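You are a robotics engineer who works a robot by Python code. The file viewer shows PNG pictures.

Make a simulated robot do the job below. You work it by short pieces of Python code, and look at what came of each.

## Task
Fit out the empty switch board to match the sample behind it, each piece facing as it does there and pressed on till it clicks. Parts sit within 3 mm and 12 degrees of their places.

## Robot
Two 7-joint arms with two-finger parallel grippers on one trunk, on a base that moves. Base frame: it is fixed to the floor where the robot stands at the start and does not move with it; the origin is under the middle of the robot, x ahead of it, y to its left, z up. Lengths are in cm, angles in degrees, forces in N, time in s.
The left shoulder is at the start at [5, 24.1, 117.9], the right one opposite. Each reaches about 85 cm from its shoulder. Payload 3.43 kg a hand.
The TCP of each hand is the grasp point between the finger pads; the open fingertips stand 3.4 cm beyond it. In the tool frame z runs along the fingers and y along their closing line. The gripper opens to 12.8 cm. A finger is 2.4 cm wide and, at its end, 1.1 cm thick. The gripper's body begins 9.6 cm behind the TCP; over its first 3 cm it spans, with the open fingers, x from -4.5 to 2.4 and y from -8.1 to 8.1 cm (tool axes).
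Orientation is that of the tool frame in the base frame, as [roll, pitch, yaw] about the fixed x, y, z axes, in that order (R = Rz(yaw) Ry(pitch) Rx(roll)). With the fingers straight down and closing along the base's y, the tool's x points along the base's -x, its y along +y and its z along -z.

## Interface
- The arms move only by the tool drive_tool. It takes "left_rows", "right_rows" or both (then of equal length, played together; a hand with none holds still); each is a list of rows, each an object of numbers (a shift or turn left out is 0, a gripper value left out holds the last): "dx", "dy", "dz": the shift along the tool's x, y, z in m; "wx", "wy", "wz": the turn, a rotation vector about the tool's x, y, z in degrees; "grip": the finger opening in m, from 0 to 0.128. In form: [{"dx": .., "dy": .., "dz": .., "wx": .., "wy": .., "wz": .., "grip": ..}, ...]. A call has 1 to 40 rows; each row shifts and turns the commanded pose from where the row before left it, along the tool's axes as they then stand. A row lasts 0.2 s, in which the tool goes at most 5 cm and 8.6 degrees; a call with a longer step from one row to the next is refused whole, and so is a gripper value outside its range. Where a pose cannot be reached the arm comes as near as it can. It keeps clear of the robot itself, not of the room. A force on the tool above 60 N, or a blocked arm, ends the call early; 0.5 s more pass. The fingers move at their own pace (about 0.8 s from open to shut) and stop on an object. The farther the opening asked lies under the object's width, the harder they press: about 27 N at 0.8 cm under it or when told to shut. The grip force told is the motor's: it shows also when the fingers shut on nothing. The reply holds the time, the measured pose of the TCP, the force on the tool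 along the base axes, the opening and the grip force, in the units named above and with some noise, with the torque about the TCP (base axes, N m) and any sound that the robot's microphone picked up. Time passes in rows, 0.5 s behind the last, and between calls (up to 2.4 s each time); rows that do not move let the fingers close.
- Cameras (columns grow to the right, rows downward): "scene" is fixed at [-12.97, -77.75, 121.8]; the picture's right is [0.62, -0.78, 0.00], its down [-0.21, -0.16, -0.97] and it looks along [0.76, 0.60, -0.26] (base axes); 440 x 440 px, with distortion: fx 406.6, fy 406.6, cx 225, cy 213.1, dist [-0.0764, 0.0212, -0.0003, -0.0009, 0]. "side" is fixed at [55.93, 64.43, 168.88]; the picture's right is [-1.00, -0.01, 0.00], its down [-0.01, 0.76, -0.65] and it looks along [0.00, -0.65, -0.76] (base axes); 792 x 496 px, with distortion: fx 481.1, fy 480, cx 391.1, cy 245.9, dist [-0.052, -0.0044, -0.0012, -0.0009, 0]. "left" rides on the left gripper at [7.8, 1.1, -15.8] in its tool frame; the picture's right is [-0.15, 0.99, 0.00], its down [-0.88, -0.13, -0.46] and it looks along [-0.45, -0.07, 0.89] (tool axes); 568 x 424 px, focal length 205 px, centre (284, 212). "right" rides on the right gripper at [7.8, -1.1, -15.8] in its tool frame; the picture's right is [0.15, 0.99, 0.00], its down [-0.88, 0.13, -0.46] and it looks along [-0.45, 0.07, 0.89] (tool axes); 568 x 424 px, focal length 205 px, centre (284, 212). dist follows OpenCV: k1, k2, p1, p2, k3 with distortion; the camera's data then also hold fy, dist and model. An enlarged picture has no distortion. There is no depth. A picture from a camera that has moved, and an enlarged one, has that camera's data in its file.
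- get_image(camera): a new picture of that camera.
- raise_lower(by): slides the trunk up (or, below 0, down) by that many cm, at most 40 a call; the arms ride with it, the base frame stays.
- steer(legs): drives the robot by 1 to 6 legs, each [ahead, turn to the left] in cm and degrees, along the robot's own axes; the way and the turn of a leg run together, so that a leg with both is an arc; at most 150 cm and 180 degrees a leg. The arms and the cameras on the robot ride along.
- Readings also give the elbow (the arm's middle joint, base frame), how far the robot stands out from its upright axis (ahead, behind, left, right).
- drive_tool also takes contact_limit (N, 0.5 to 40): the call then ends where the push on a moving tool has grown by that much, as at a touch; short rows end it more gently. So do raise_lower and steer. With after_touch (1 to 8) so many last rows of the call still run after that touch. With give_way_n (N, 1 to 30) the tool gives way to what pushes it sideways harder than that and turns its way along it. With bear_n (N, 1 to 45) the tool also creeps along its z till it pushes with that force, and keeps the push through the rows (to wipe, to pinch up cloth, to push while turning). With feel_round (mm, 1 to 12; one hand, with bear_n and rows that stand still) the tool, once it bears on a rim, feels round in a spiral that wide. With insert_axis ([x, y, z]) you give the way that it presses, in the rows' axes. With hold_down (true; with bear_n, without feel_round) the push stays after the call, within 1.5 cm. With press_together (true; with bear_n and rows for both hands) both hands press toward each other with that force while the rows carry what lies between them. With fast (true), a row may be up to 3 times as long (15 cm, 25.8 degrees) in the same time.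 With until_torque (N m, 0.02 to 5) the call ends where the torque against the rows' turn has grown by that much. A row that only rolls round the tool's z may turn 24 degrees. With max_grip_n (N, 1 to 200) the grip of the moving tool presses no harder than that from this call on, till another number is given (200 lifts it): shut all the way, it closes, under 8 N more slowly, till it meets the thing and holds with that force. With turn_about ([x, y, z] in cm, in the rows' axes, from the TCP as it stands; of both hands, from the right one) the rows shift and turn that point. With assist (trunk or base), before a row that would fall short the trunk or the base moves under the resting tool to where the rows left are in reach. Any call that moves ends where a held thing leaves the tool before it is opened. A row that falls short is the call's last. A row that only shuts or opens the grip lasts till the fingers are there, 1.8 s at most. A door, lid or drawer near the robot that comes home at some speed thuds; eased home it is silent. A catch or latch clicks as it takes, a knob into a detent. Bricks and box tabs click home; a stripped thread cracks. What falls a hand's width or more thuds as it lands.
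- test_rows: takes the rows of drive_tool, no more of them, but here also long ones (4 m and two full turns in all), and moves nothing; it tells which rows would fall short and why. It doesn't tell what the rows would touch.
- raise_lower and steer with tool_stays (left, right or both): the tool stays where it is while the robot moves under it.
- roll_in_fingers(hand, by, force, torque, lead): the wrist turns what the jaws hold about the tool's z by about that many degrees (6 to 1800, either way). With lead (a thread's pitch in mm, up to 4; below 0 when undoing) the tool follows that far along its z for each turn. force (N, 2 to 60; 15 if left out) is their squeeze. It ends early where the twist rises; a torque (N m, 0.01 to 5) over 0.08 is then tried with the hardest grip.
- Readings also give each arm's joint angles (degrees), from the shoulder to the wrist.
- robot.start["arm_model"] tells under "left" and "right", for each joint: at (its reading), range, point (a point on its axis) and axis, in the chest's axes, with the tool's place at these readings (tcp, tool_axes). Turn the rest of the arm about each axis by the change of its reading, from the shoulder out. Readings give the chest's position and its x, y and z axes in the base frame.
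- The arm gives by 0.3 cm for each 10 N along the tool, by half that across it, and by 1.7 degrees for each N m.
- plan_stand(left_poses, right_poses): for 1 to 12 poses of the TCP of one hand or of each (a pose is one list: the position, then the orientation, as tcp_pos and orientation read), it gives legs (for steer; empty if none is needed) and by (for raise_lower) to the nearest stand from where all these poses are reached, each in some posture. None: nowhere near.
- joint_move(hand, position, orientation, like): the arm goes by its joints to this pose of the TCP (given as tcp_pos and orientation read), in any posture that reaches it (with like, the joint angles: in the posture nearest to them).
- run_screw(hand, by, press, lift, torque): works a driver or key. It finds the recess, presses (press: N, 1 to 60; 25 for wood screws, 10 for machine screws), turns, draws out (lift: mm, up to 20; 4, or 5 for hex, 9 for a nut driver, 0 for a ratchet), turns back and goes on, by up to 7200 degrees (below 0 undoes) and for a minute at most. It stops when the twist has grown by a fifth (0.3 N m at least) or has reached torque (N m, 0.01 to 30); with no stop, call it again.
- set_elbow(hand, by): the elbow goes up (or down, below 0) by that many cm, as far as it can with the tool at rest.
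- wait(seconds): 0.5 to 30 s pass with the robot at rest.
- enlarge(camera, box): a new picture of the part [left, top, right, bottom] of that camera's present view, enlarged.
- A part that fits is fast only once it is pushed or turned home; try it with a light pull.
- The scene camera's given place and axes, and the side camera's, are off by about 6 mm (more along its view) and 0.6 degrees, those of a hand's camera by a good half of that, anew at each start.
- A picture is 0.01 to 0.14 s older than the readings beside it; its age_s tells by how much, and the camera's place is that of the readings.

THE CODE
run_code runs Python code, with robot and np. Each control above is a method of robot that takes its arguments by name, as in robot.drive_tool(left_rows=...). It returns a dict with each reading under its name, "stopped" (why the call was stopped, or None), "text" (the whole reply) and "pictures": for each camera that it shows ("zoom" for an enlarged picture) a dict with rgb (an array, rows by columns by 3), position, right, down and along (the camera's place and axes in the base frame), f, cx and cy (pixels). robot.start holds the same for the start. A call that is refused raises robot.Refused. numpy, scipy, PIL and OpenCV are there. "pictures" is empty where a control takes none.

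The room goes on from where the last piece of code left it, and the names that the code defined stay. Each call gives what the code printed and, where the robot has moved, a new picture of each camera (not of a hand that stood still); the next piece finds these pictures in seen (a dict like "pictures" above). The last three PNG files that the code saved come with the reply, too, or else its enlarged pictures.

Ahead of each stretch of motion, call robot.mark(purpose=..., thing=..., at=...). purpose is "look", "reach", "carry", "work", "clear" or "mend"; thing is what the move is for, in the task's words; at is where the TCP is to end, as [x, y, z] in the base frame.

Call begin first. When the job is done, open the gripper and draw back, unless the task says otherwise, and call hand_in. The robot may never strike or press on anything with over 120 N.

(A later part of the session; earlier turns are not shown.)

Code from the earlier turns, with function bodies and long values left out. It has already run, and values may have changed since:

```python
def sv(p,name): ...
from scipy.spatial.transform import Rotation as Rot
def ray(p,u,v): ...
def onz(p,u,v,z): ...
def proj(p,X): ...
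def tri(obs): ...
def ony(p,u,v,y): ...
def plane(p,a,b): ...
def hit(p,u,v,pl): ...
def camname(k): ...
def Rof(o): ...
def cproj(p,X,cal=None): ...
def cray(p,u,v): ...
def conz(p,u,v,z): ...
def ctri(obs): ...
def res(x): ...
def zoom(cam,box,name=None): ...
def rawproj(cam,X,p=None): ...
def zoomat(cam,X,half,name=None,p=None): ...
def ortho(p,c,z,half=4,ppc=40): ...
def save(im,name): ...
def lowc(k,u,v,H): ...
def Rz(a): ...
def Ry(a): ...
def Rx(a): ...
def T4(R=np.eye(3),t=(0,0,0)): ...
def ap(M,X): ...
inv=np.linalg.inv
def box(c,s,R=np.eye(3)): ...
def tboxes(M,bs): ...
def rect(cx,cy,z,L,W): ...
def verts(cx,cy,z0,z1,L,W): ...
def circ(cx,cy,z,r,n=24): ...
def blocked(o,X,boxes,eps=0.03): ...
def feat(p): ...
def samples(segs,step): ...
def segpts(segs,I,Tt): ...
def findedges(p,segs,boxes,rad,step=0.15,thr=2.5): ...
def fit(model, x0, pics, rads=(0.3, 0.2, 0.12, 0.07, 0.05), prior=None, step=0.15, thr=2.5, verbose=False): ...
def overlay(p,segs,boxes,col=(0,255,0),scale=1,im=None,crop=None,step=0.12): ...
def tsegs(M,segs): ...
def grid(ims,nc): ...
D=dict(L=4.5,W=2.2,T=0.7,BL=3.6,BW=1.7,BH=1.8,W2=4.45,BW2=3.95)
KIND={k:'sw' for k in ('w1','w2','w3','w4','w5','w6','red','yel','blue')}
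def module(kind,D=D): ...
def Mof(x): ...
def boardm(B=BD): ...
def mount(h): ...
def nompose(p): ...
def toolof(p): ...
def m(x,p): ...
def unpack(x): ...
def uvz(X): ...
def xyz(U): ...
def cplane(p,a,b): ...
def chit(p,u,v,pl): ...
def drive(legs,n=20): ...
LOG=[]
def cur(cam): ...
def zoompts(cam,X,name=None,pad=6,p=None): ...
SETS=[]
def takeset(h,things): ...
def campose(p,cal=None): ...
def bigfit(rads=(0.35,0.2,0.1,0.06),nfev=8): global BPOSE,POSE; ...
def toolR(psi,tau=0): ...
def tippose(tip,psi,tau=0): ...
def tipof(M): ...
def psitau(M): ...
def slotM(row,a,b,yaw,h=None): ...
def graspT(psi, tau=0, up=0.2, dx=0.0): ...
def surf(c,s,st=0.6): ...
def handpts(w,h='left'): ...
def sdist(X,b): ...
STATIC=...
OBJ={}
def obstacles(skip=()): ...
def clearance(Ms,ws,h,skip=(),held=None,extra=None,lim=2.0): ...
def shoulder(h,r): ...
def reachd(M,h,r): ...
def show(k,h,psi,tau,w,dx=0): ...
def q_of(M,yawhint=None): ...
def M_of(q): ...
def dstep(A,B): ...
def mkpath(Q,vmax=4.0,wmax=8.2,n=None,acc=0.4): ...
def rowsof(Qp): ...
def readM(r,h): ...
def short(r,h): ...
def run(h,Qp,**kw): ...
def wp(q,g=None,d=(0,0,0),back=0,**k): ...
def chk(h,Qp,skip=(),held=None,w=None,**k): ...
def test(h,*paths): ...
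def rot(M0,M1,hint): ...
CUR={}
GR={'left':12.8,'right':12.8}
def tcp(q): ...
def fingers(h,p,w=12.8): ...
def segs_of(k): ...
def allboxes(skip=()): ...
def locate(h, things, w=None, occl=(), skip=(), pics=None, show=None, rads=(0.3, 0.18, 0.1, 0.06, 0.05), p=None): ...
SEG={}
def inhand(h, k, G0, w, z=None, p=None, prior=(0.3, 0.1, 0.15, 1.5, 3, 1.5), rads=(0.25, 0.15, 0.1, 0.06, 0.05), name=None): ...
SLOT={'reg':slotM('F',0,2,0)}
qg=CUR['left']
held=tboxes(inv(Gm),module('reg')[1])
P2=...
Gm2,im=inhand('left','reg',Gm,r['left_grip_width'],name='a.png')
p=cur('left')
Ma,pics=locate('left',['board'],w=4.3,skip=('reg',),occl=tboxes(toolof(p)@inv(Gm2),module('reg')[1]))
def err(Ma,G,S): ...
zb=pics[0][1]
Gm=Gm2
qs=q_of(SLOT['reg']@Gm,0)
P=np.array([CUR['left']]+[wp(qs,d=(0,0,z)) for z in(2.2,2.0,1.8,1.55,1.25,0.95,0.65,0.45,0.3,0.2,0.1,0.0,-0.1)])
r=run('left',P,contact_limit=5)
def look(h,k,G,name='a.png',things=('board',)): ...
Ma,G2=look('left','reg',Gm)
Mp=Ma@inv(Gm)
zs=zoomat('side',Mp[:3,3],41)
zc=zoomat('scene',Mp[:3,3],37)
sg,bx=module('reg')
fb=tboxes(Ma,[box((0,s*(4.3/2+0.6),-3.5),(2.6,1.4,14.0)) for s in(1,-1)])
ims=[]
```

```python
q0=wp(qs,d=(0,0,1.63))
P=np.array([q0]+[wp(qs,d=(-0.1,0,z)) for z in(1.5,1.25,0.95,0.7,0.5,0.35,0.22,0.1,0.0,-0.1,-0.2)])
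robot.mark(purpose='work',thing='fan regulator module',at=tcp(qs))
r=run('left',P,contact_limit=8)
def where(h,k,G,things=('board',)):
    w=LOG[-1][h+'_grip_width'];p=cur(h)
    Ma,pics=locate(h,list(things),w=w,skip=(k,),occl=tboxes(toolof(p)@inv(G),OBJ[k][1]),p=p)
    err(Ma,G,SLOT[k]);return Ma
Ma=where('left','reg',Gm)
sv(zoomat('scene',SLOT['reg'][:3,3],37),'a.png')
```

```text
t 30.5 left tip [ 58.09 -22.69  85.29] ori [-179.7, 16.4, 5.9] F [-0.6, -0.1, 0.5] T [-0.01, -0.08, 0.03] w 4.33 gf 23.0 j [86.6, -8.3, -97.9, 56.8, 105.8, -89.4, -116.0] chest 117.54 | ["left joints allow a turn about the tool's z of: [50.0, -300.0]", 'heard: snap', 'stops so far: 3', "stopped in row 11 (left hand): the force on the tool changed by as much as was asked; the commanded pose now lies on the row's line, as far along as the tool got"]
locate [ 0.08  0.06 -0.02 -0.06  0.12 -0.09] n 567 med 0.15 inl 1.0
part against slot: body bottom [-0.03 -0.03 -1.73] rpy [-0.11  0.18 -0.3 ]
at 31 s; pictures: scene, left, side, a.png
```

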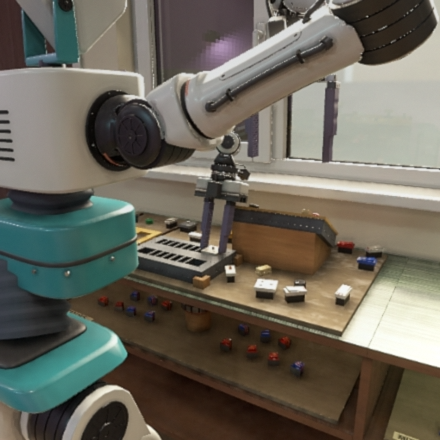

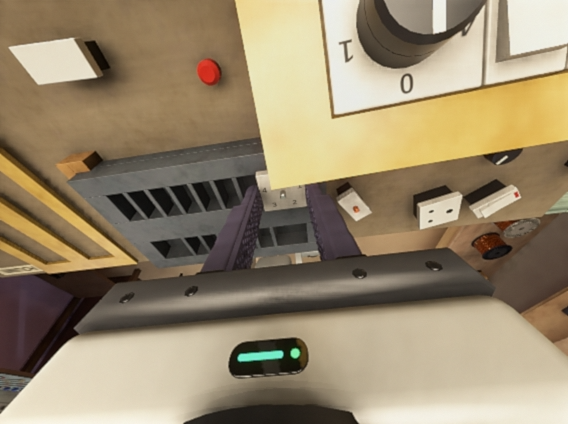

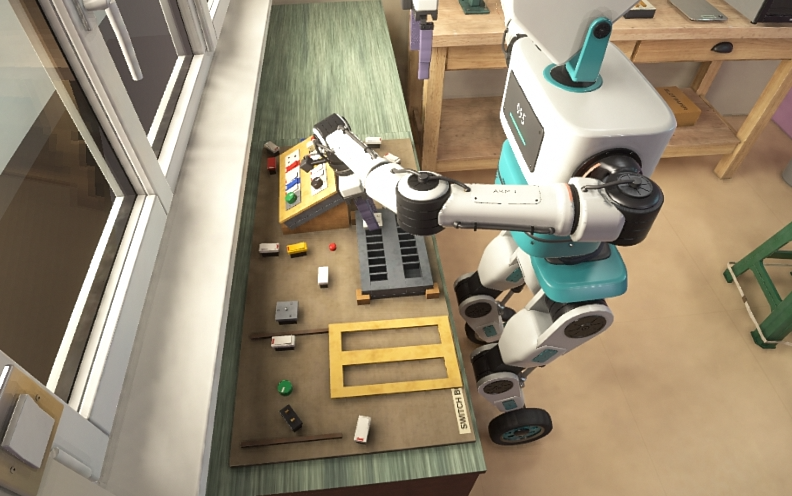

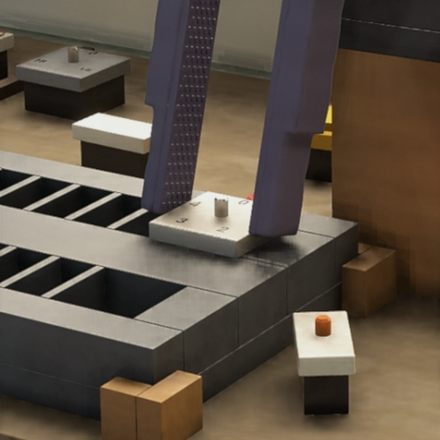

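```python
CUR['left']=q_of(Ma,6)
P=np.array([wp(CUR['left'],d=(0,0,z)) for z in(0,0.08,0.16,0.24,0.32,0.4)])
r=run('left',P,contact_limit=4)
Ma=where('left','reg',Gm)
```

```text
t 31.9 left tip [ 58.09 -22.69  85.29] ori [-179.7, 16.4, 5.9] F [-0.2, 0.3, -1.3] T [-0.01, -0.09, 0.0] w 4.33 gf 22.8 j [86.5, -8.2, -97.8, 56.9, 105.8, -89.4, -116.0] chest 117.55 | ["left joints allow a turn about the tool's z of: [50.0, -300.0]", 'stops so far: 3', "stopped in row 4 (left hand): the force on the tool changed by as much as was asked; the commanded pose now lies on the row's line, as far along as the tool got"]
locate [ 0.08  0.07 -0.02 -0.07  0.12 -0.07] n 567 med 0.15 inl 1.0
part against slot: body bottom [-0.03 -0.03 -1.73] rpy [-0.12  0.19 -0.28]
at 32 s; pictures: scene, side, 178_zoom.png
```

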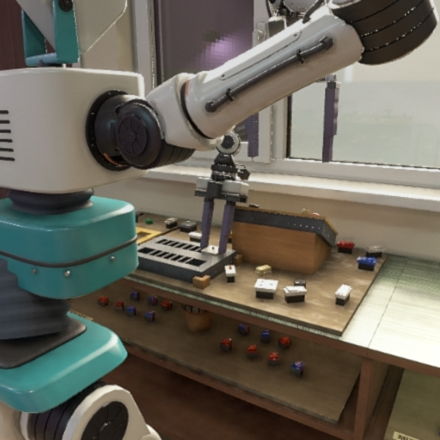

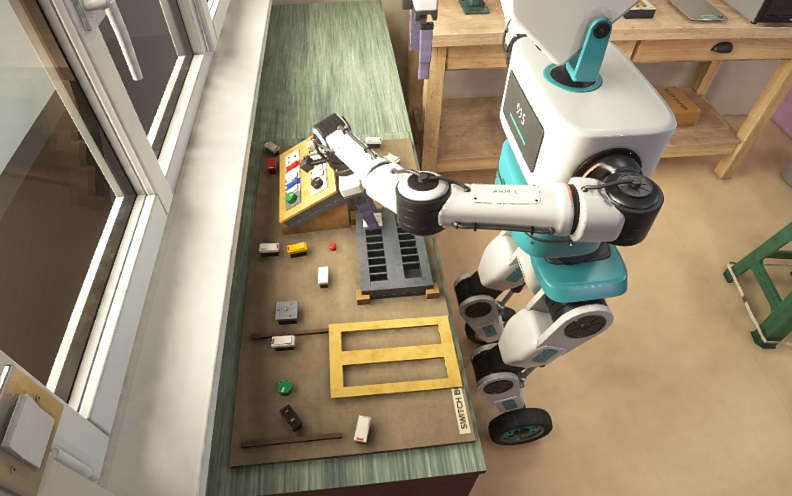

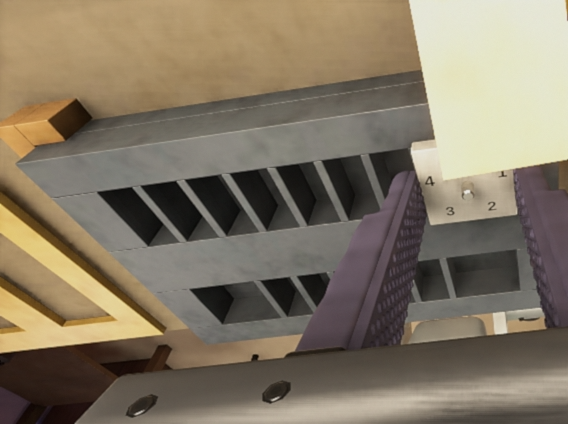

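```python
CUR['left']=q_of(Ma,6)
def placed(k): OBJ[k]=(SLOT[k],OBJ[k][1])
def clear(h,k,g,up=2.2):
    q=CUR[h];placed(k)
    P=np.vstack([wp(q,GR[h]),wp(q,g),mkpath([wp(q,g),wp(q,g,back=up)],vmax=2.0,acc=0.6)[1:]])
    robot.mark(purpose='clear',thing=NAME[k],at=tcp(P[-1]));return run(h,P)
NAME=dict(reg='fan regulator module',dim='dimmer module',sock='socket module',ind='indicator module',fh='fuse holder module',blank='blank module',yel='yellow switch',red='red switch',blue='blue switch',frame='yellow cover frame',kblack='black knob',kgreen='green knob',lens='red lens',fuse='fuse',**{f'w{i}':'white switch' for i in range(1,7)})
SLOT.update(w6=slotM('N',4,5,180),w4=slotM('F',6,7,180),dim=slotM('N',0,2,0),yel=slotM('F',4,5,180),w5=slotM('F',5,6,180),sock=slotM('N',7,9,0),blue=slotM('N',3,4,180),red=slotM('N',6,7,180))
def reachpath(h,qg,go,zt=90.5,via=None,back=3.0,q0=None):
    q=CUR[h] if q0 is None else q0;g0=GR[h];a=wp(qg,go,back=back)
    if via is None:
        via=[]
        for t in(0.2,0.8):
            m=np.r_[q+(a[:6]-q)*t,g0+(go-g0)*min(1,t*1.3)];m[2]=max(zt,m[2]);m[3:6]=q[3:6]+(a[3:6]-q[3:6])*(0.15 if t<.5 else .88);via.append(m)
    return mkpath([wp(q,g0)]+via+[a,wp(qg,go,back=1.0),wp(qg,go)])
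def carrypath(h,qg,qs,zt=90.5,via=None,hover=2.25,back=None):
    a=wp(qg,d=(0,0,2.6)) if back is None else wp(qg,back=back);b=wp(qs,d=(0,0,hover+1.6))
    if via is None:
        via=[]
        for t in(0.25,0.8):
            m=a+(b-a)*t;m[2]=max(zt,m[2]);m[3:6]=a[3:6]+(b[3:6]-a[3:6])*(0.18 if t<.5 else .88);via.append(m)
    return mkpath([wp(qg),a]+via+[b,wp(qs,d=(0,0,hover))])
def plan(h,k,G,go,yg,ys,rk={},ck={},q0=None,t=True):
    qg=q_of(OBJ[k][0]@G,yg);qs=q_of(SLOT[k]@G,ys);w=go-1.3
    P1=reachpath(h,qg,go,q0=q0,**rk);P2=carrypath(h,qg,qs,**ck)
    print('yaws',round((CUR[h] if q0 is None else q0)[5]),round(qg[5]),round(qs[5]))
    chk(h,P1,skip=('mat',));chk(h,P2,skip=(k,'mat'),held=tboxes(inv(G),OBJ[k][1]),w=w)
    print('seated',clearance([M_of(qs)],go,h,skip=(k,)))
    if t:test(h,CUR[h][None],P1,P2,qs[None])
    return P1
placed('reg')
G=graspT(0,0,up=0.18)
P1=plan('left','w6',G,3.5,80,186,q0=wp(CUR['left'],back=2.2))
```

```text
yaws 6 80 186
17 rows; clearance {'reg': (1.61, 1.0), 'w6': (0.67, 17.0)} reach 55.8
19 rows; clearance {'board': (0.44, 19.0)} reach 46.8
seated {'board': (0.18, 0)}
TEST: every row is in reach
at 32 s; pictures: scene, side
```

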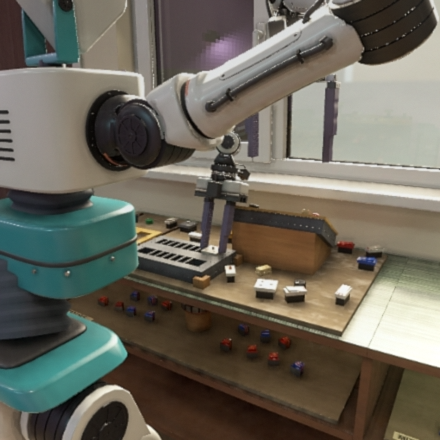

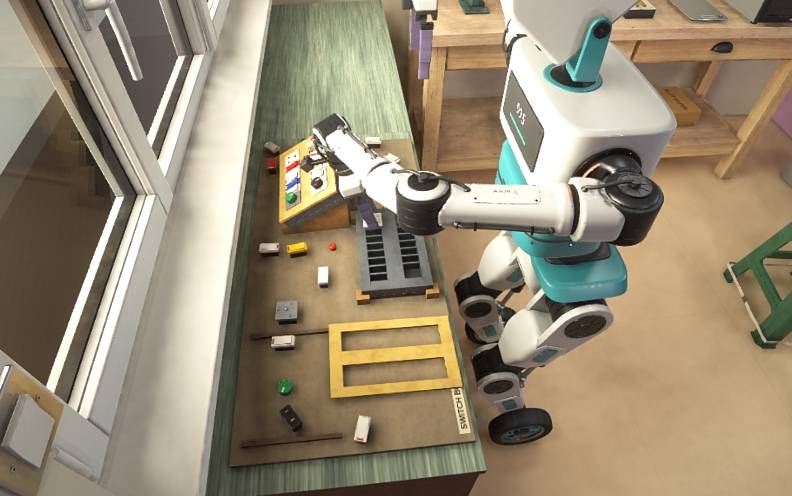

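```python
def fuse(h,Ma,gp=0.6,go=0.5):
    q=q_of(Ma,CUR[h][5]);d=q-CUR[h];print('actual-believed uvz',uvz(d[:3]).round(2),'rpy',d[3:].round(2))
    CUR[h]=CUR[h]+d*np.array([gp]*3+[go]*3)
r=clear('left','reg',5.6)
Ma,_=locate('left',['board']);fuse('left',Ma,1,1)
qg=q_of(OBJ['w6'][0]@G,80)
def reachpath(h,qg,go,zt=90.5,via=None,back=3.5,q0=None,stop=1.5):
    q=CUR[h] if q0 is None else q0;g0=GR[h];a=wp(qg,go,back=back)
    if via is None:
        via=[]
        for t in(0.2,0.8):
            m=np.r_[q+(a[:6]-q)*t,g0+(go-g0)*min(1,t*1.3)];m[2]=max(zt,m[2]);m[3:6]=q[3:6]+(a[3:6]-q[3:6])*(0.15 if t<.5 else .88);via.append(m)
    return mkpath([wp(q,g0)]+via+[a,wp(qg,go,back=stop)])
P1=reachpath('left',qg,3.5)
robot.mark(purpose='reach',thing='white switch',at=tcp(qg))
r=run('left',P1)
Ma,pics=locate('left',['w6','fh'],show='a.png');fuse('left',Ma)
```

```text
t 33.3 left tip [ 58.69 -22.77  87.58] ori [-179.7, 16.4, 5.9] F [0.2, 1.2, 0.2] T [-0.05, 0.0, -0.01] w 5.62 gf 0.0 j [88.3, -8.6, -96.0, 55.4, 106.4, -91.9, -116.6] chest 117.54 | ["left joints allow a turn about the tool's z of: [50.0, -300.0]", 'stops so far: 3']
locate [ 0.06  0.03 -0.12 -0.14 -0.   -0.08] n 577 med 0.14 inl 1.0
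actual-believed uvz [0.02 0.01 0.11] rpy [-0.01 -0.01 -0.02]
t 37.0 left tip [64.14 26.7  84.54] ori [-179.8, 0.1, 80.1] F [0.1, 0.3, 0.3] T [-0.03, 0.02, 0.0] w 3.47 gf 0.0 j [92.5, 64.3, -103.8, 88.3, 91.6, -78.6, -82.3] chest 117.35 | ["left joints allow a turn about the tool's z of: [90.0, -250.0]", 'stops so far: 3']
locate [ 0.01  0.04 -0.1  -0.   -0.01  0.09] n 247 med 0.4 inl 0.98
actual-believed uvz [-0.17  0.08 -0.06] rpy [ 0.23  0.14 -0.13]
at 37 s; pictures: scene, left, side, a.png
```

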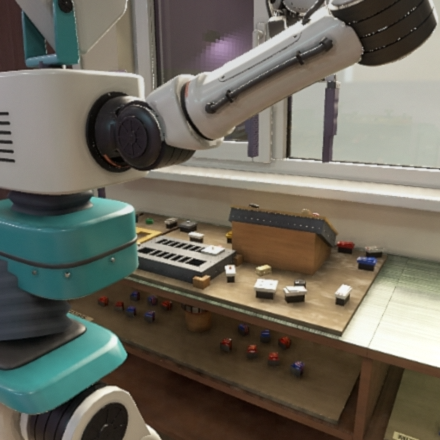

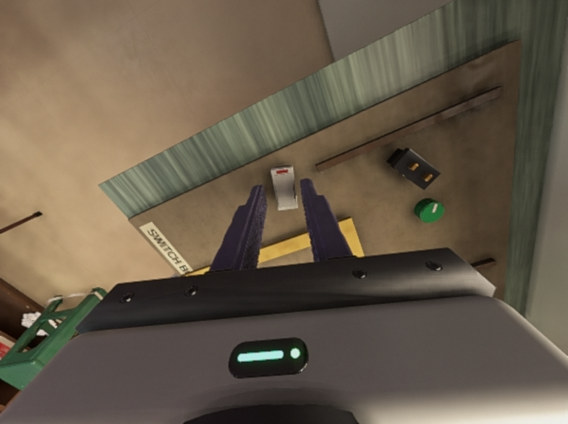

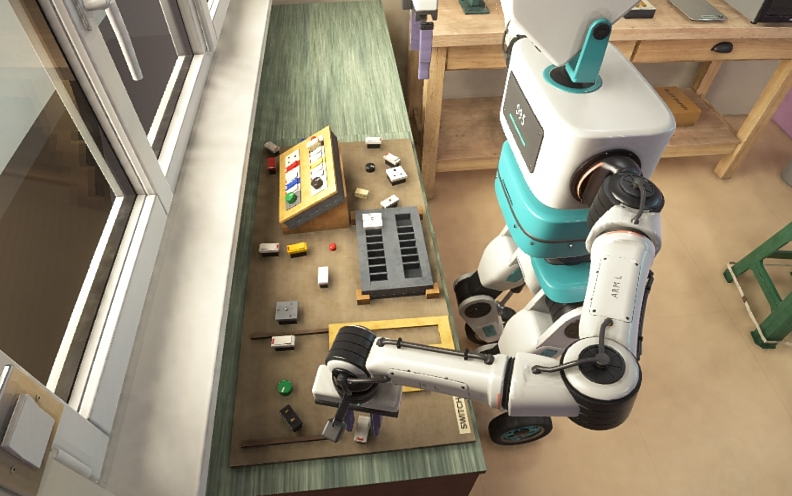

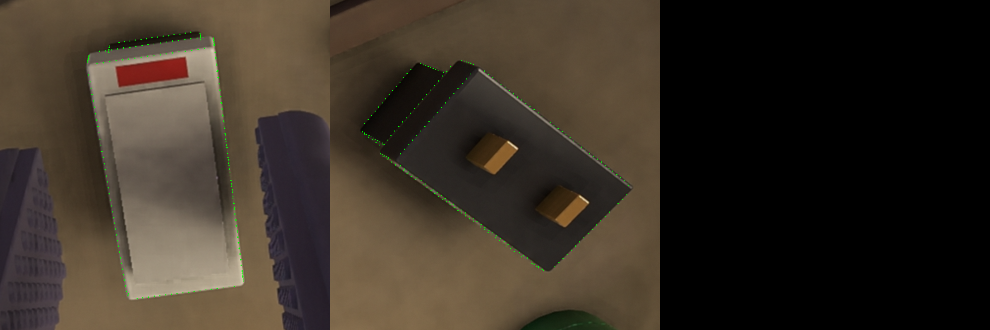

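```python
SETS.append(('left',pics))
def grasp(h,k,G,gc,others=None,**kw):
    qg=q_of(OBJ[k][0]@G,CUR[h][5]);g=GR[h]
    P=mkpath([wp(CUR[h],g),wp(qg,g)],vmax=1.0);P=np.vstack([P,P[-1:],wp(qg,gc)])
    r=run(h,P,**kw)
    Gm,im=inhand(h,k,G,r[h+'_grip_width'],name='a.png')
    if others:
        Ma,pics=locate(h,others,w=r[h+'_grip_width']);fuse(h,Ma,0,0)
        Mp=Ma@inv(Gm);print('part by in-hand fit minus known place (uvz)',uvz(Mp[:3,3]-OBJ[k][0][:3,3]).round(2))
    return Gm
Gm=grasp('left','w6',G,1.1,others=['fh'])
```

```text
t 38.8 left tip [64.3  26.73 83.06] ori [-180.0, -0.1, 80.6] F [0.1, 0.5, 0.3] T [-0.03, -0.01, 0.0] w 2.08 gf 26.4 j [90.7, 63.7, -104.8, 87.6, 90.8, -75.8, -81.7] chest 117.64 | ["left joints allow a turn about the tool's z of: [90.0, -250.0]", 'stops so far: 3']
in hand [-0.05  0.01 -0.07  0.57 -0.15  0.02] {'n': 137, 'tot': 138, 'med': 0.15, 'inl': 0.98}
locate [-0.12  0.11  0.06  0.    0.    0.  ] n 127 med 0.29 inl 0.98
actual-believed uvz [-0.12  0.15  0.05] rpy [-0.11 -0.12  0.29]
part by in-hand fit minus known place (uvz) [-0.12  0.1   0.12]
at 39 s; pictures: scene, left, side, a.png
```

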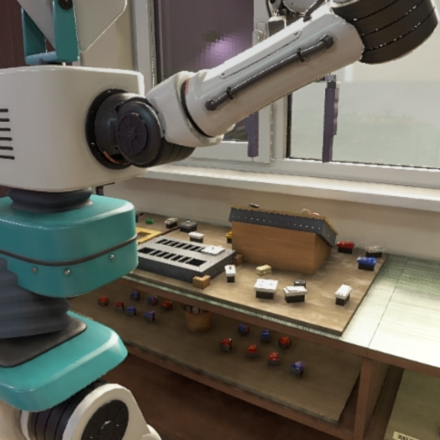

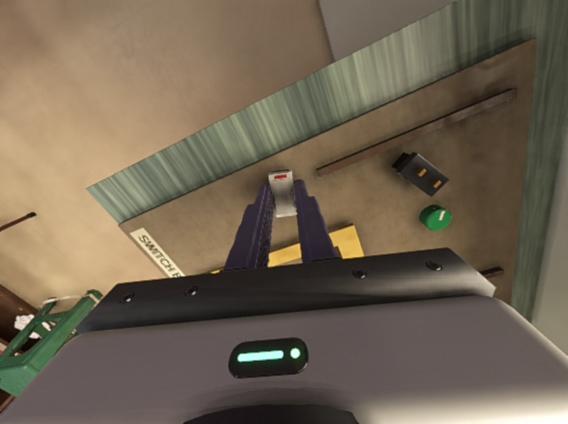

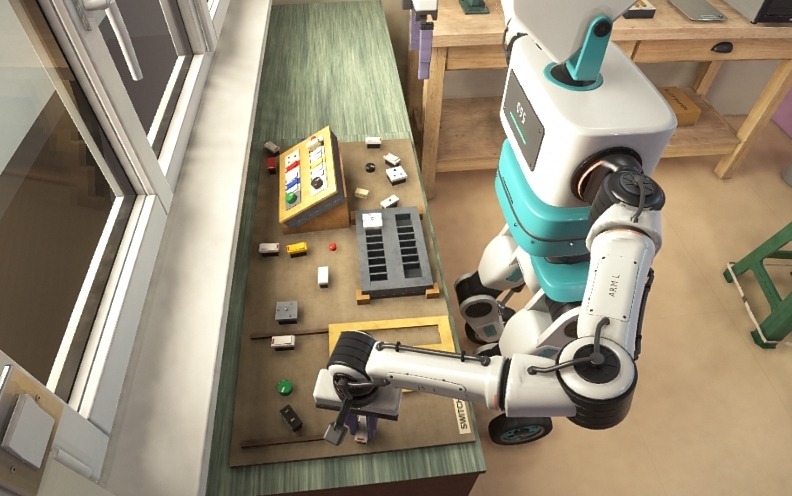

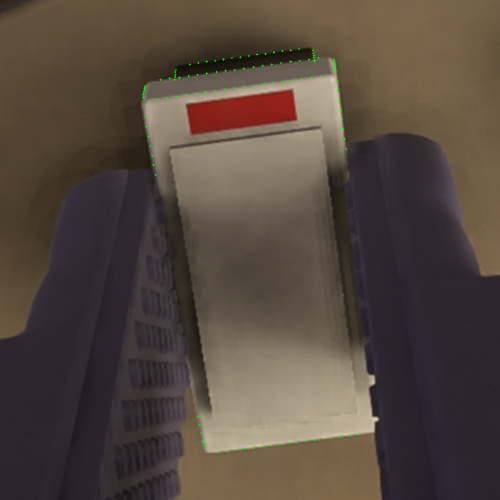

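```python
def handboxes(Ma,w): return tboxes(Ma,[box((0,s*(w/2+0.58),-3.5),(2.55,1.3,13.9)) for s in(1,-1)]+[box((0,s*(w/2+0.9),-5),(2.7,2.0,9.6)) for s in(1,-1)]+[box((-1,0,-12),(6.9,13.2,5)),box((0,0,-21),(8,8,14)),box((8,0,-17),(5,5,5))])
def armboxes(r):
    out=[]
    for h in('left','right'):
        S=shoulder(h,r);E=np.array(r[h+'_elbow']);W=ap(readM(r,h),[0,0,-23.6])
        for a,b,t in((S,E,12),(E,W,10)):
            z=(b-a)/np.linalg.norm(b-a);x=np.cross(z,[0.1,0.2,1]);x/=np.linalg.norm(x);out.append(box((a+b)/2,(t,t,np.linalg.norm(b-a)+t*0.8),np.stack([x,np.cross(z,x),z],1)))
    return out
def partsegs(k): return (SEG[k],OBJ[k][1]) if k in SEG else module(KIND[k])
def hover(h,k,G,things=None,fixed=('side','scene'),name='a.png'):
    r=LOG[-1];w=r[h+'_grip_width'];p=cur(h);sg,bx=partsegs(k)
    things=things or ['board']
    Ma,pics=locate(h,list(things),w=w,skip=(k,),occl=tboxes(toolof(p)@inv(G),bx),p=p)
    C=Ma@inv(toolof(p));z=zoompts(h,tsegs(toolof(p)@inv(G),sg),p=p,pad=6)
    z['dn']=np.r_[ap(C,z['position'])-z['position'],Rot.from_matrix(C[:3,:3]).as_rotvec(degrees=True)]
    P0=inv(G);c=P0[:3,3];oc=handboxes(Ma,w)[:5]+allboxes((k,));oc2=handboxes(Ma,w)+allboxes((k,))+armboxes(r)
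    def Mx(y): R=Rot.from_rotvec(np.radians(y[3:])).as_matrix();return T4(R,c-R@c+y[:3])@P0
    m=lambda y,p_:(tsegs(Ma@Mx(y),sg),tboxes(Ma@Mx(y),bx)+(oc if p_['cam']==h else oc2))
    pr=(0.08,0.05,0.06,0.5,0.6,0.5)
    x,info=fit(m,np.zeros(6),[z],rads=(0.12,0.08,0.05,0.05),prior=pr,step=0.1);print('hand cam',x.round(2),info);err(Ma,inv(Mx(x)),SLOT[k])
    zs=[zoomat(cm,(Ma@P0)[:3,3],41 if cm=='side' else 37) for cm in fixed]
    x,info=fit(m,np.zeros(6),[z]+zs,rads=(0.12,0.08,0.06,0.05),prior=pr,step=0.1);print('all cams',x.round(2),info)
    G2=inv(Mx(x));err(Ma,G2,SLOT[k]);ims=[]
    for z_ in [z]+zs:
        try: ims.append(overlay(z_,*m(x,z_),scale=3,crop=420))
        except ValueError: pass
    save(grid(ims,3),name)
    return Ma,G2
def carry(h,k,G,ys,**ck):
    qs=q_of(SLOT[k]@G,ys);P2=carrypath(h,CUR[h],qs,**ck)
    c=chk(h,P2,skip=(k,'mat'),held=tboxes(inv(G),OBJ[k][1]),w=LOG[-1][h+'_grip_width'])
    assert all(v[0]>0.05 for v in c.values())
    robot.mark(purpose='carry',thing=NAME[k],at=tcp(qs));return run(h,P2)
r=carry('left','w6',Gm,186)
Ma,Gm=hover('left','w6',Gm);fuse('left',Ma,0,0)
```

```text
19 rows; clearance {'board': (0.44, 19.0)} reach 46.8
t 42.9 left tip [ 50.98 -15.03  86.89] ori [179.3, -0.2, -173.5] F [0.0, 0.5, -0.7] T [0.01, -0.02, 0.01] w 2.08 gf 26.3 j [95.6, 11.7, -102.2, 108.0, 92.2, -78.5, 95.8] chest 117.6 | ["left joints allow a turn about the tool's z of: [260.0, -80.0]", 'stops so far: 3']
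locate [-0.01  0.02 -0.08  0.01  0.   -0.01] n 507 med 0.11 inl 1.0
hand cam [-0.01 -0.   -0.03 -0.26  1.07  0.11] {'n': 130, 'tot': 142, 'med': 0.24, 'inl': 0.95}
part against slot: body bottom [-0.11  0.11  0.31] rpy [-0.44 -1.03  0.05]
all cams [-0.05 -0.01  0.05 -0.15  0.59  0.15] {'n': 287, 'tot': 327, 'med': 0.3, 'inl': 0.88}
part against slot: body bottom [-0.17  0.12  0.22] rpy [-0.34 -0.55  0.01]
actual-believed uvz [ 0.15 -0.13 -0.17] rpy [-0.18  0.04  0.15]
at 43 s; pictures: scene, left, side, a.png
```

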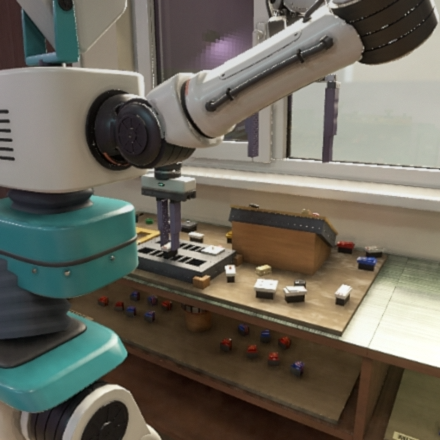

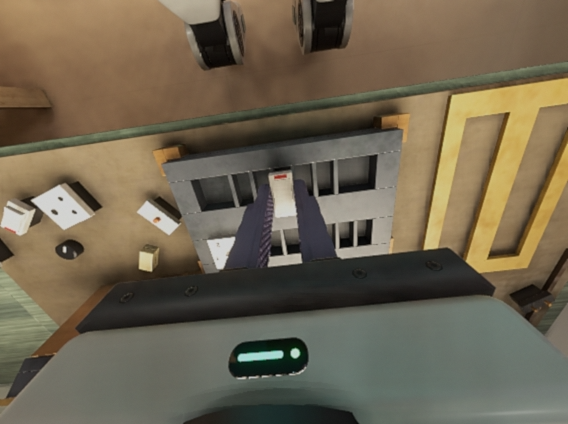

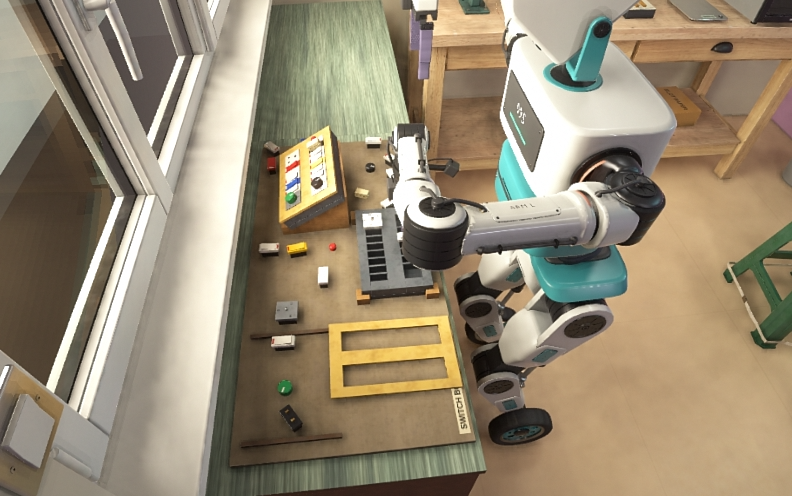

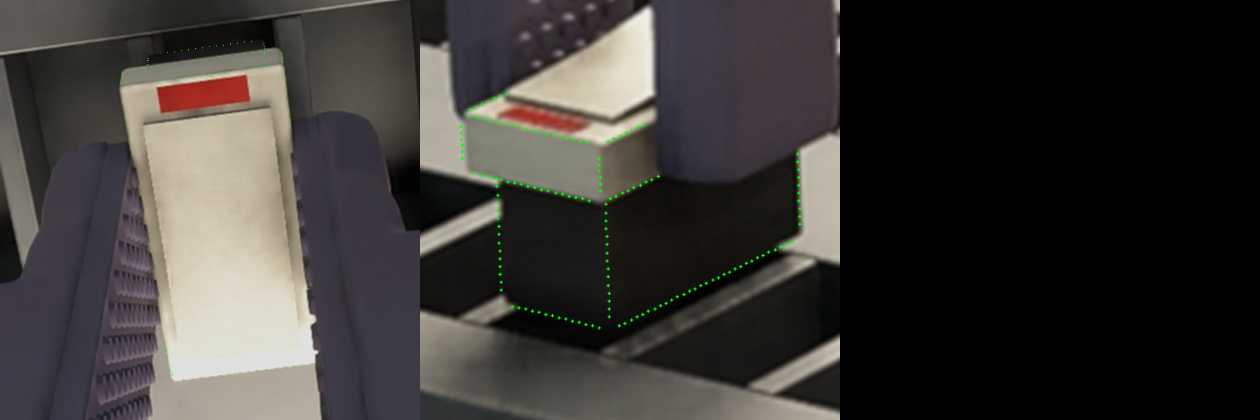

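```python
import inspect
def hover(h,k,G,things=None,fixed=('side','scene'),name='a.png',pr=(0.03,0.02,0.015,0.02,0.03,0.08)):
    r=LOG[-1];w=r[h+'_grip_width'];p=cur(h);sg,bx=partsegs(k)
    things=things or ['board']
    Ma,pics=locate(h,list(things),w=w,skip=(k,),occl=tboxes(toolof(p)@inv(G),bx),p=p)
    C=Ma@inv(toolof(p));z=zoompts(h,tsegs(toolof(p)@inv(G),sg),p=p,pad=6)
    z['dn']=np.r_[ap(C,z['position'])-z['position'],Rot.from_matrix(C[:3,:3]).as_rotvec(degrees=True)]
    P0=inv(G);c=P0[:3,3];oc=handboxes(Ma,w)[:5]+allboxes((k,));oc2=handboxes(Ma,w)+allboxes((k,))+armboxes(r)
    def Mx(y): R=Rot.from_rotvec(np.radians(y[3:])).as_matrix();return T4(R,c-R@c+y[:3])@P0
    m=lambda y,p_:(tsegs(Ma@Mx(y),sg),tboxes(Ma@Mx(y),bx)+(oc if p_['cam']==h else oc2))
    x,info=fit(m,np.zeros(6),[z],rads=(0.12,0.08,0.05,0.05),prior=pr,step=0.1);print('hand cam',x.round(2),info);err(Ma,inv(Mx(x)),SLOT[k])
    zs=[zoomat(cm,(Ma@P0)[:3,3],41 if cm=='side' else 37) for cm in fixed]
    x,info=fit(m,np.zeros(6),[z]+zs,rads=(0.12,0.08,0.06,0.05),prior=pr,step=0.1);print('all cams',x.round(2),info)
    G2=inv(Mx(x));err(Ma,G2,SLOT[k]);ims=[]
    for z_ in [z]+zs:
        try: ims.append(overlay(z_,*m(x,z_),scale=3,crop=420))
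        except ValueError: pass
    save(grid(ims,len(ims)),name)
    return Ma,G2
def inhand(h,k,G0,w,z=None,p=None,prior=(0.3,0.05,0.05,0.02,0.03,0.08),rads=(0.25,0.15,0.1,0.06,0.05),name=None):
    p=p or cur(h);Mt=toolof(p);sg,bx=partsegs(k);P0=inv(G0)
    z=z or zoompts(h,tsegs(Mt@P0,sg),p=p,pad=5);z.pop('dn',None);fb=fingers(h,z,w)+STATIC['sample'];Mt=toolof(z);c=P0[:3,3]
    def Mx(y): R=Rot.from_rotvec(np.radians(y[3:])).as_matrix();return T4(R,c-R@c+y[:3])@P0
    m=lambda y,_:(tsegs(Mt@Mx(y),sg),tboxes(Mt@Mx(y),bx)+fb)
    x,info=fit(m,np.zeros(6),[z],rads=rads,prior=prior,step=0.1);print('in hand',x.round(2),info)
    im=overlay(z,*m(x,0),scale=2,crop=500)
    if name:save(im,name)
    return inv(Mx(x)),im
G1=inv(T4(np.eye(3),(-0.05,0.01,-0.03))@inv(G))
Ma,Gm=hover('left','w6',G1)
```

```text
locate [-0.01  0.02 -0.08  0.01  0.   -0.  ] n 507 med 0.11 inl 1.0
hand cam [-0.02 -0.   -0.02  0.    0.01  0.02] {'n': 138, 'tot': 141, 'med': 0.28, 'inl': 0.8}
part against slot: body bottom [-0.16  0.1   0.26] rpy [-0.75 -0.12  0.15]
all cams [-0.04 -0.01  0.01  0.    0.44  0.05] {'n': 298, 'tot': 326, 'med': 0.27, 'inl': 0.89}
part against slot: body bottom [-0.17  0.11  0.23] rpy [-0.75 -0.55  0.12]
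at 43 s; pictures: a.png
```

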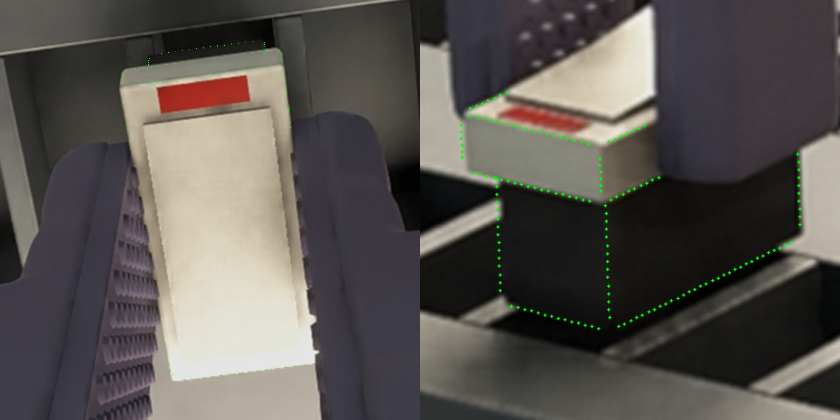

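```python
def insert(h,k,Ma,G,lim=10,extra=0.6,dq=(0,0,0)):
    CUR[h]=q_of(Ma,CUR[h][5]);qs=wp(q_of(SLOT[k]@G,CUR[h][5]),d=dq);z0=CUR[h][2]-qs[2]
    zs=[max(z0-0.1,min(z0,2.0))]+[z for z in(2.1,1.95) if z<z0-0.2]+[1.8,1.6,1.3,0.95,0.6,0.35,0.18]+list(np.arange(0.05,-extra-.01,-0.12))
    P=np.array([CUR[h]]+[wp(qs,d=(0,0,z)) for z in zs])
    robot.mark(purpose='work',thing=NAME[k],at=tcp(qs))
    r=run(h,P,contact_limit=lim);print('rows z',np.round(zs,2))
    Ma=where(h,k,G);q=q_of(Ma,qs[5]);CUR[h]=np.r_[qs[:2],q[2],qs[3:]]
    return r,Ma
def pull(h,k,G,lim=4):
    q=CUR[h].copy();P=np.array([wp(q,d=(0,0,z)) for z in(0,0.12,0.24,0.34,0.44)])
    r=run(h,P,contact_limit=lim)
    if r['stopped']:CUR[h]=q
    return bool(r['stopped'])
r,Ma=insert('left','w6',Ma,Gm)
sv(zoomat('scene',SLOT['w6'][:3,3],37),'a.png')
```

```text
t 45.7 left tip [ 50.66 -14.82  85.29] ori [180.0, 0.3, -173.6] F [0.4, 0.3, 0.1] T [-0.04, -0.04, 0.02] w 2.08 gf 26.2 j [93.9, 12.4, -103.6, 109.2, 89.2, -76.7, 96.8] chest 117.59 | ["left joints allow a turn about the tool's z of: [260.0, -70.0]", 'stops so far: 3', "stopped in row 11 (left hand): the force on the tool changed by as much as was asked; the commanded pose now lies on the row's line, as far along as the tool got"]
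rows z [ 2.    1.8   1.6   1.3   0.95  0.6   0.35  0.18  0.05 -0.07 -0.19 -0.31
 -0.43 -0.55]
locate [-0.07 -0.09  0.    0.   -0.   -0.12] n 452 med 0.12 inl 1.0
part against slot: body bottom [ 0.02 -0.04 -1.37] rpy [-0.02 -0.12  0.13]
at 46 s; pictures: scene, left, side, a.png
```

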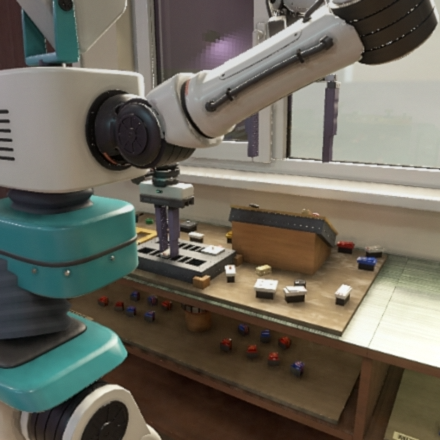

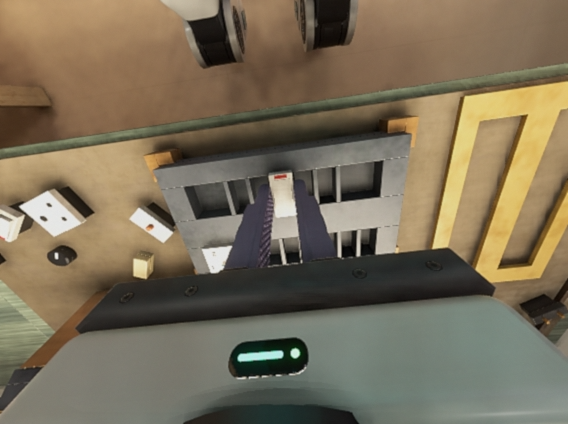

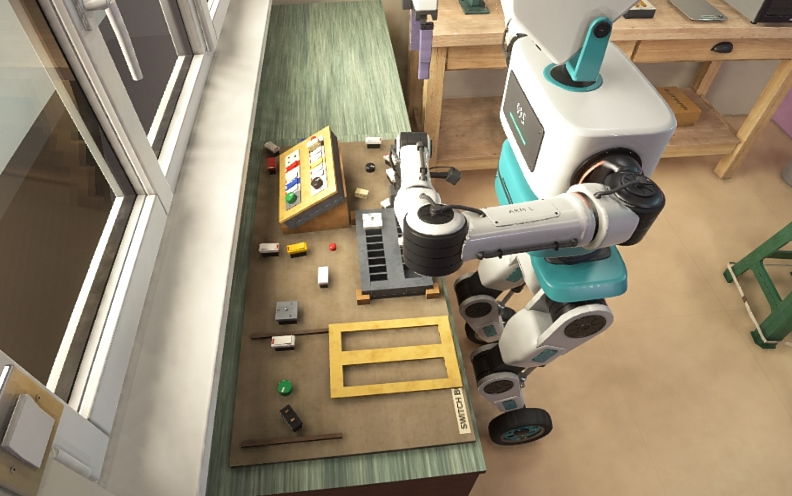

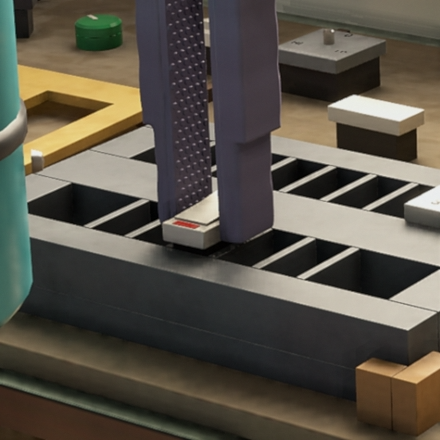

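```python
def press(h,k,G,qs=None,deep=0.4,lim=32,up=0.2):
    q=CUR[h].copy();qs=q_of(SLOT[k]@G,q[5]) if qs is None else qs;z0=q[2]-qs[2]
    n=int(np.ceil((z0+deep)/0.2));zs=list(np.linspace(z0,-deep,n+1)[1:])+[-deep,-0.1,up*0.5,up,up,up]
    P=np.array([q]+[wp(q,z=qs[2]+z) for z in zs])
    r=run(h,P,contact_limit=lim)
    Ma=where(h,k,G);return r,Ma
r,Ma=press('left','w6',Gm)
sv(zoomat('scene',SLOT['w6'][:3,3],37),'a.png')
```

```text
t 48.0 left tip [ 50.68 -14.76  84.96] ori [180.0, 0.2, -173.7] F [-0.3, -1.3, -5.3] T [-0.05, 0.0, -0.02] w 2.08 gf 26.1 j [93.5, 12.5, -103.8, 109.2, 88.7, -76.6, 96.8] chest 117.59 | ["left joints allow a turn about the tool's z of: [260.0, -70.0]", 'heard: snap', 'stops so far: 3']
locate [-0.01 -0.04 -0.11  0.07 -0.    0.07] n 452 med 0.12 inl 1.0
part against slot: body bottom [ 0.01 -0.03 -1.76] rpy [-0.02 -0.23  0.19]
at 48 s; pictures: scene, left, side, a.png
```

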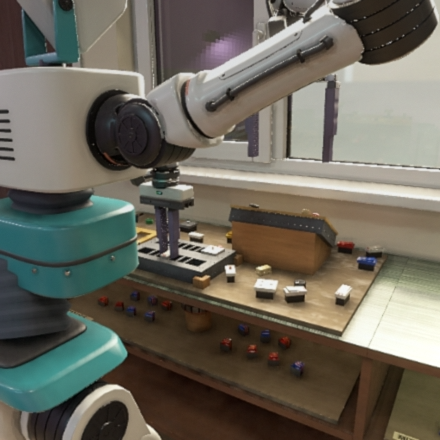

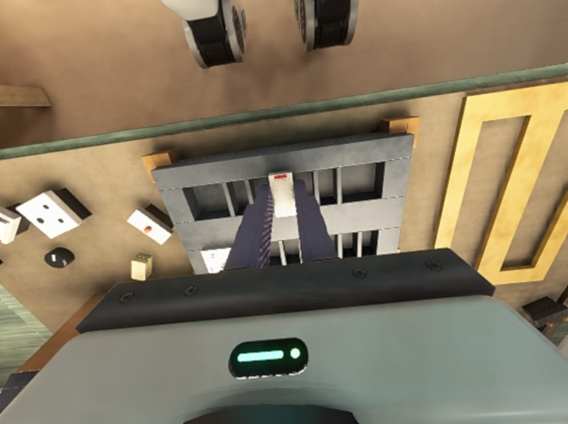

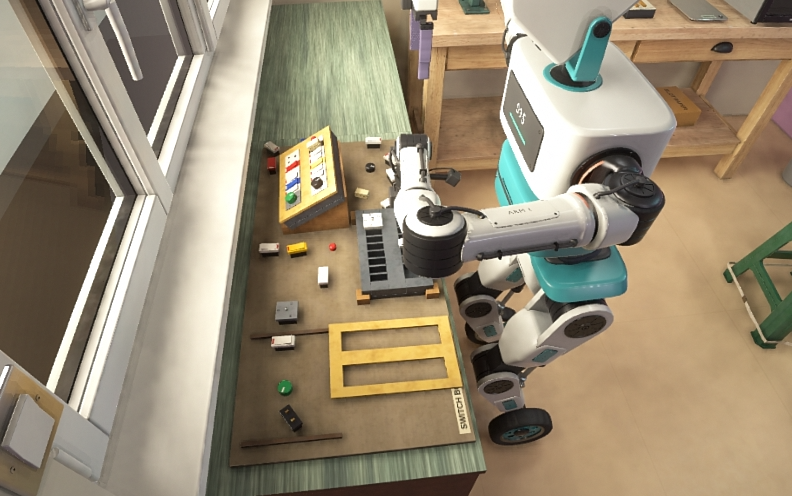

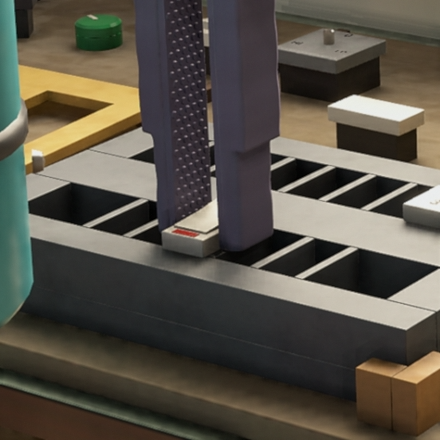

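```python
placed('w6')
G=graspT(0,24,up=0.12,dx=-0.4)
qg=q_of(OBJ['w4'][0]@G,186);qs=q_of(SLOT['w4']@G,186)
q0=wp(CUR['left'],back=2.2)
P1=plan('left','w4',G,3.5,186,186,q0=q0,rk=dict(zt=90),ck=dict(back=3.2,zt=89.5))
```

```text
yaws 186 184 186
12 rows; clearance {'w6': (1.41, 0.0), 'sample': (1.07, 12.0), 'w4': (1.0, 12.0)} reach 58.1
11 rows; clearance {'sample': (1.6, 1.0), 'yel': (0.99, 2.0), 'board': (0.44, 11.0)} reach 58.8
seated {'board': (0.12, 0)}
TEST: every row is in reach
at 48 s; pictures: scene, side
```

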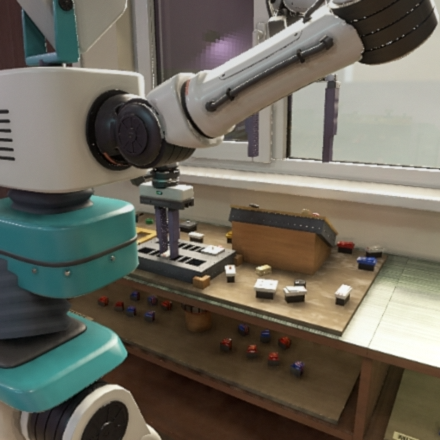

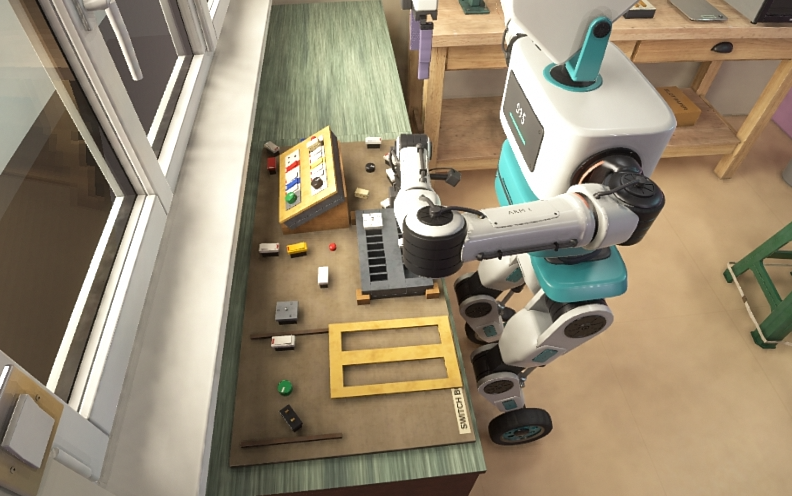

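```python
def reach(h,k,G,go,yg,others,**rk):
    qg=q_of(OBJ[k][0]@G,yg);P1=reachpath(h,qg,go,**rk)
    c=chk(h,P1,skip=('mat',));assert all(v[0]>0.15 for v in c.values())
    robot.mark(purpose='reach',thing=NAME[k],at=tcp(qg))
    r=run(h,P1);assert not r['stopped']
    Ma,pics=locate(h,[k]+others,show='a.png');fuse(h,Ma,0.9,0.5);return Ma,pics
r=clear('left','w6',3.4)
Ma,pics=reach('left','w4',G,3.5,186,['yel','blank','dim'],zt=90)
```

```text
t 49.8 left tip [ 50.71 -14.68  87.42] ori [180.0, 0.3, -173.6] F [0.5, -1.1, -0.2] T [-0.01, 0.0, -0.03] w 3.37 gf 0.1 j [95.6, 13.1, -101.3, 110.0, 91.4, -78.8, 96.6] chest 117.6 | ["left joints allow a turn about the tool's z of: [260.0, -80.0]", 'stops so far: 3']
12 rows; clearance {'w6': (1.62, 0.0), 'sample': (1.07, 12.0), 'w4': (1.0, 12.0)} reach 58.1
t 52.6 left tip [ 82.96 -18.02  84.78] ori [-179.8, 24.0, -175.9] F [-0.1, -0.4, 0.2] T [0.01, -0.03, 0.01] w 3.47 gf 0.1 j [86.8, -7.4, -104.4, 43.2, 78.5, -63.0, 54.6] chest 117.62 | ["left joints allow a turn about the tool's z of: [220.0, -120.0]", 'stops so far: 3']
locate [ 0.   -0.02 -0.07  0.04 -0.    0.02] n 475 med 0.34 inl 0.98
actual-believed uvz [-0.08  0.15 -0.04] rpy [ 0.15 -0.09  0.25]
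at 53 s; pictures: scene, left, side, a.png
```

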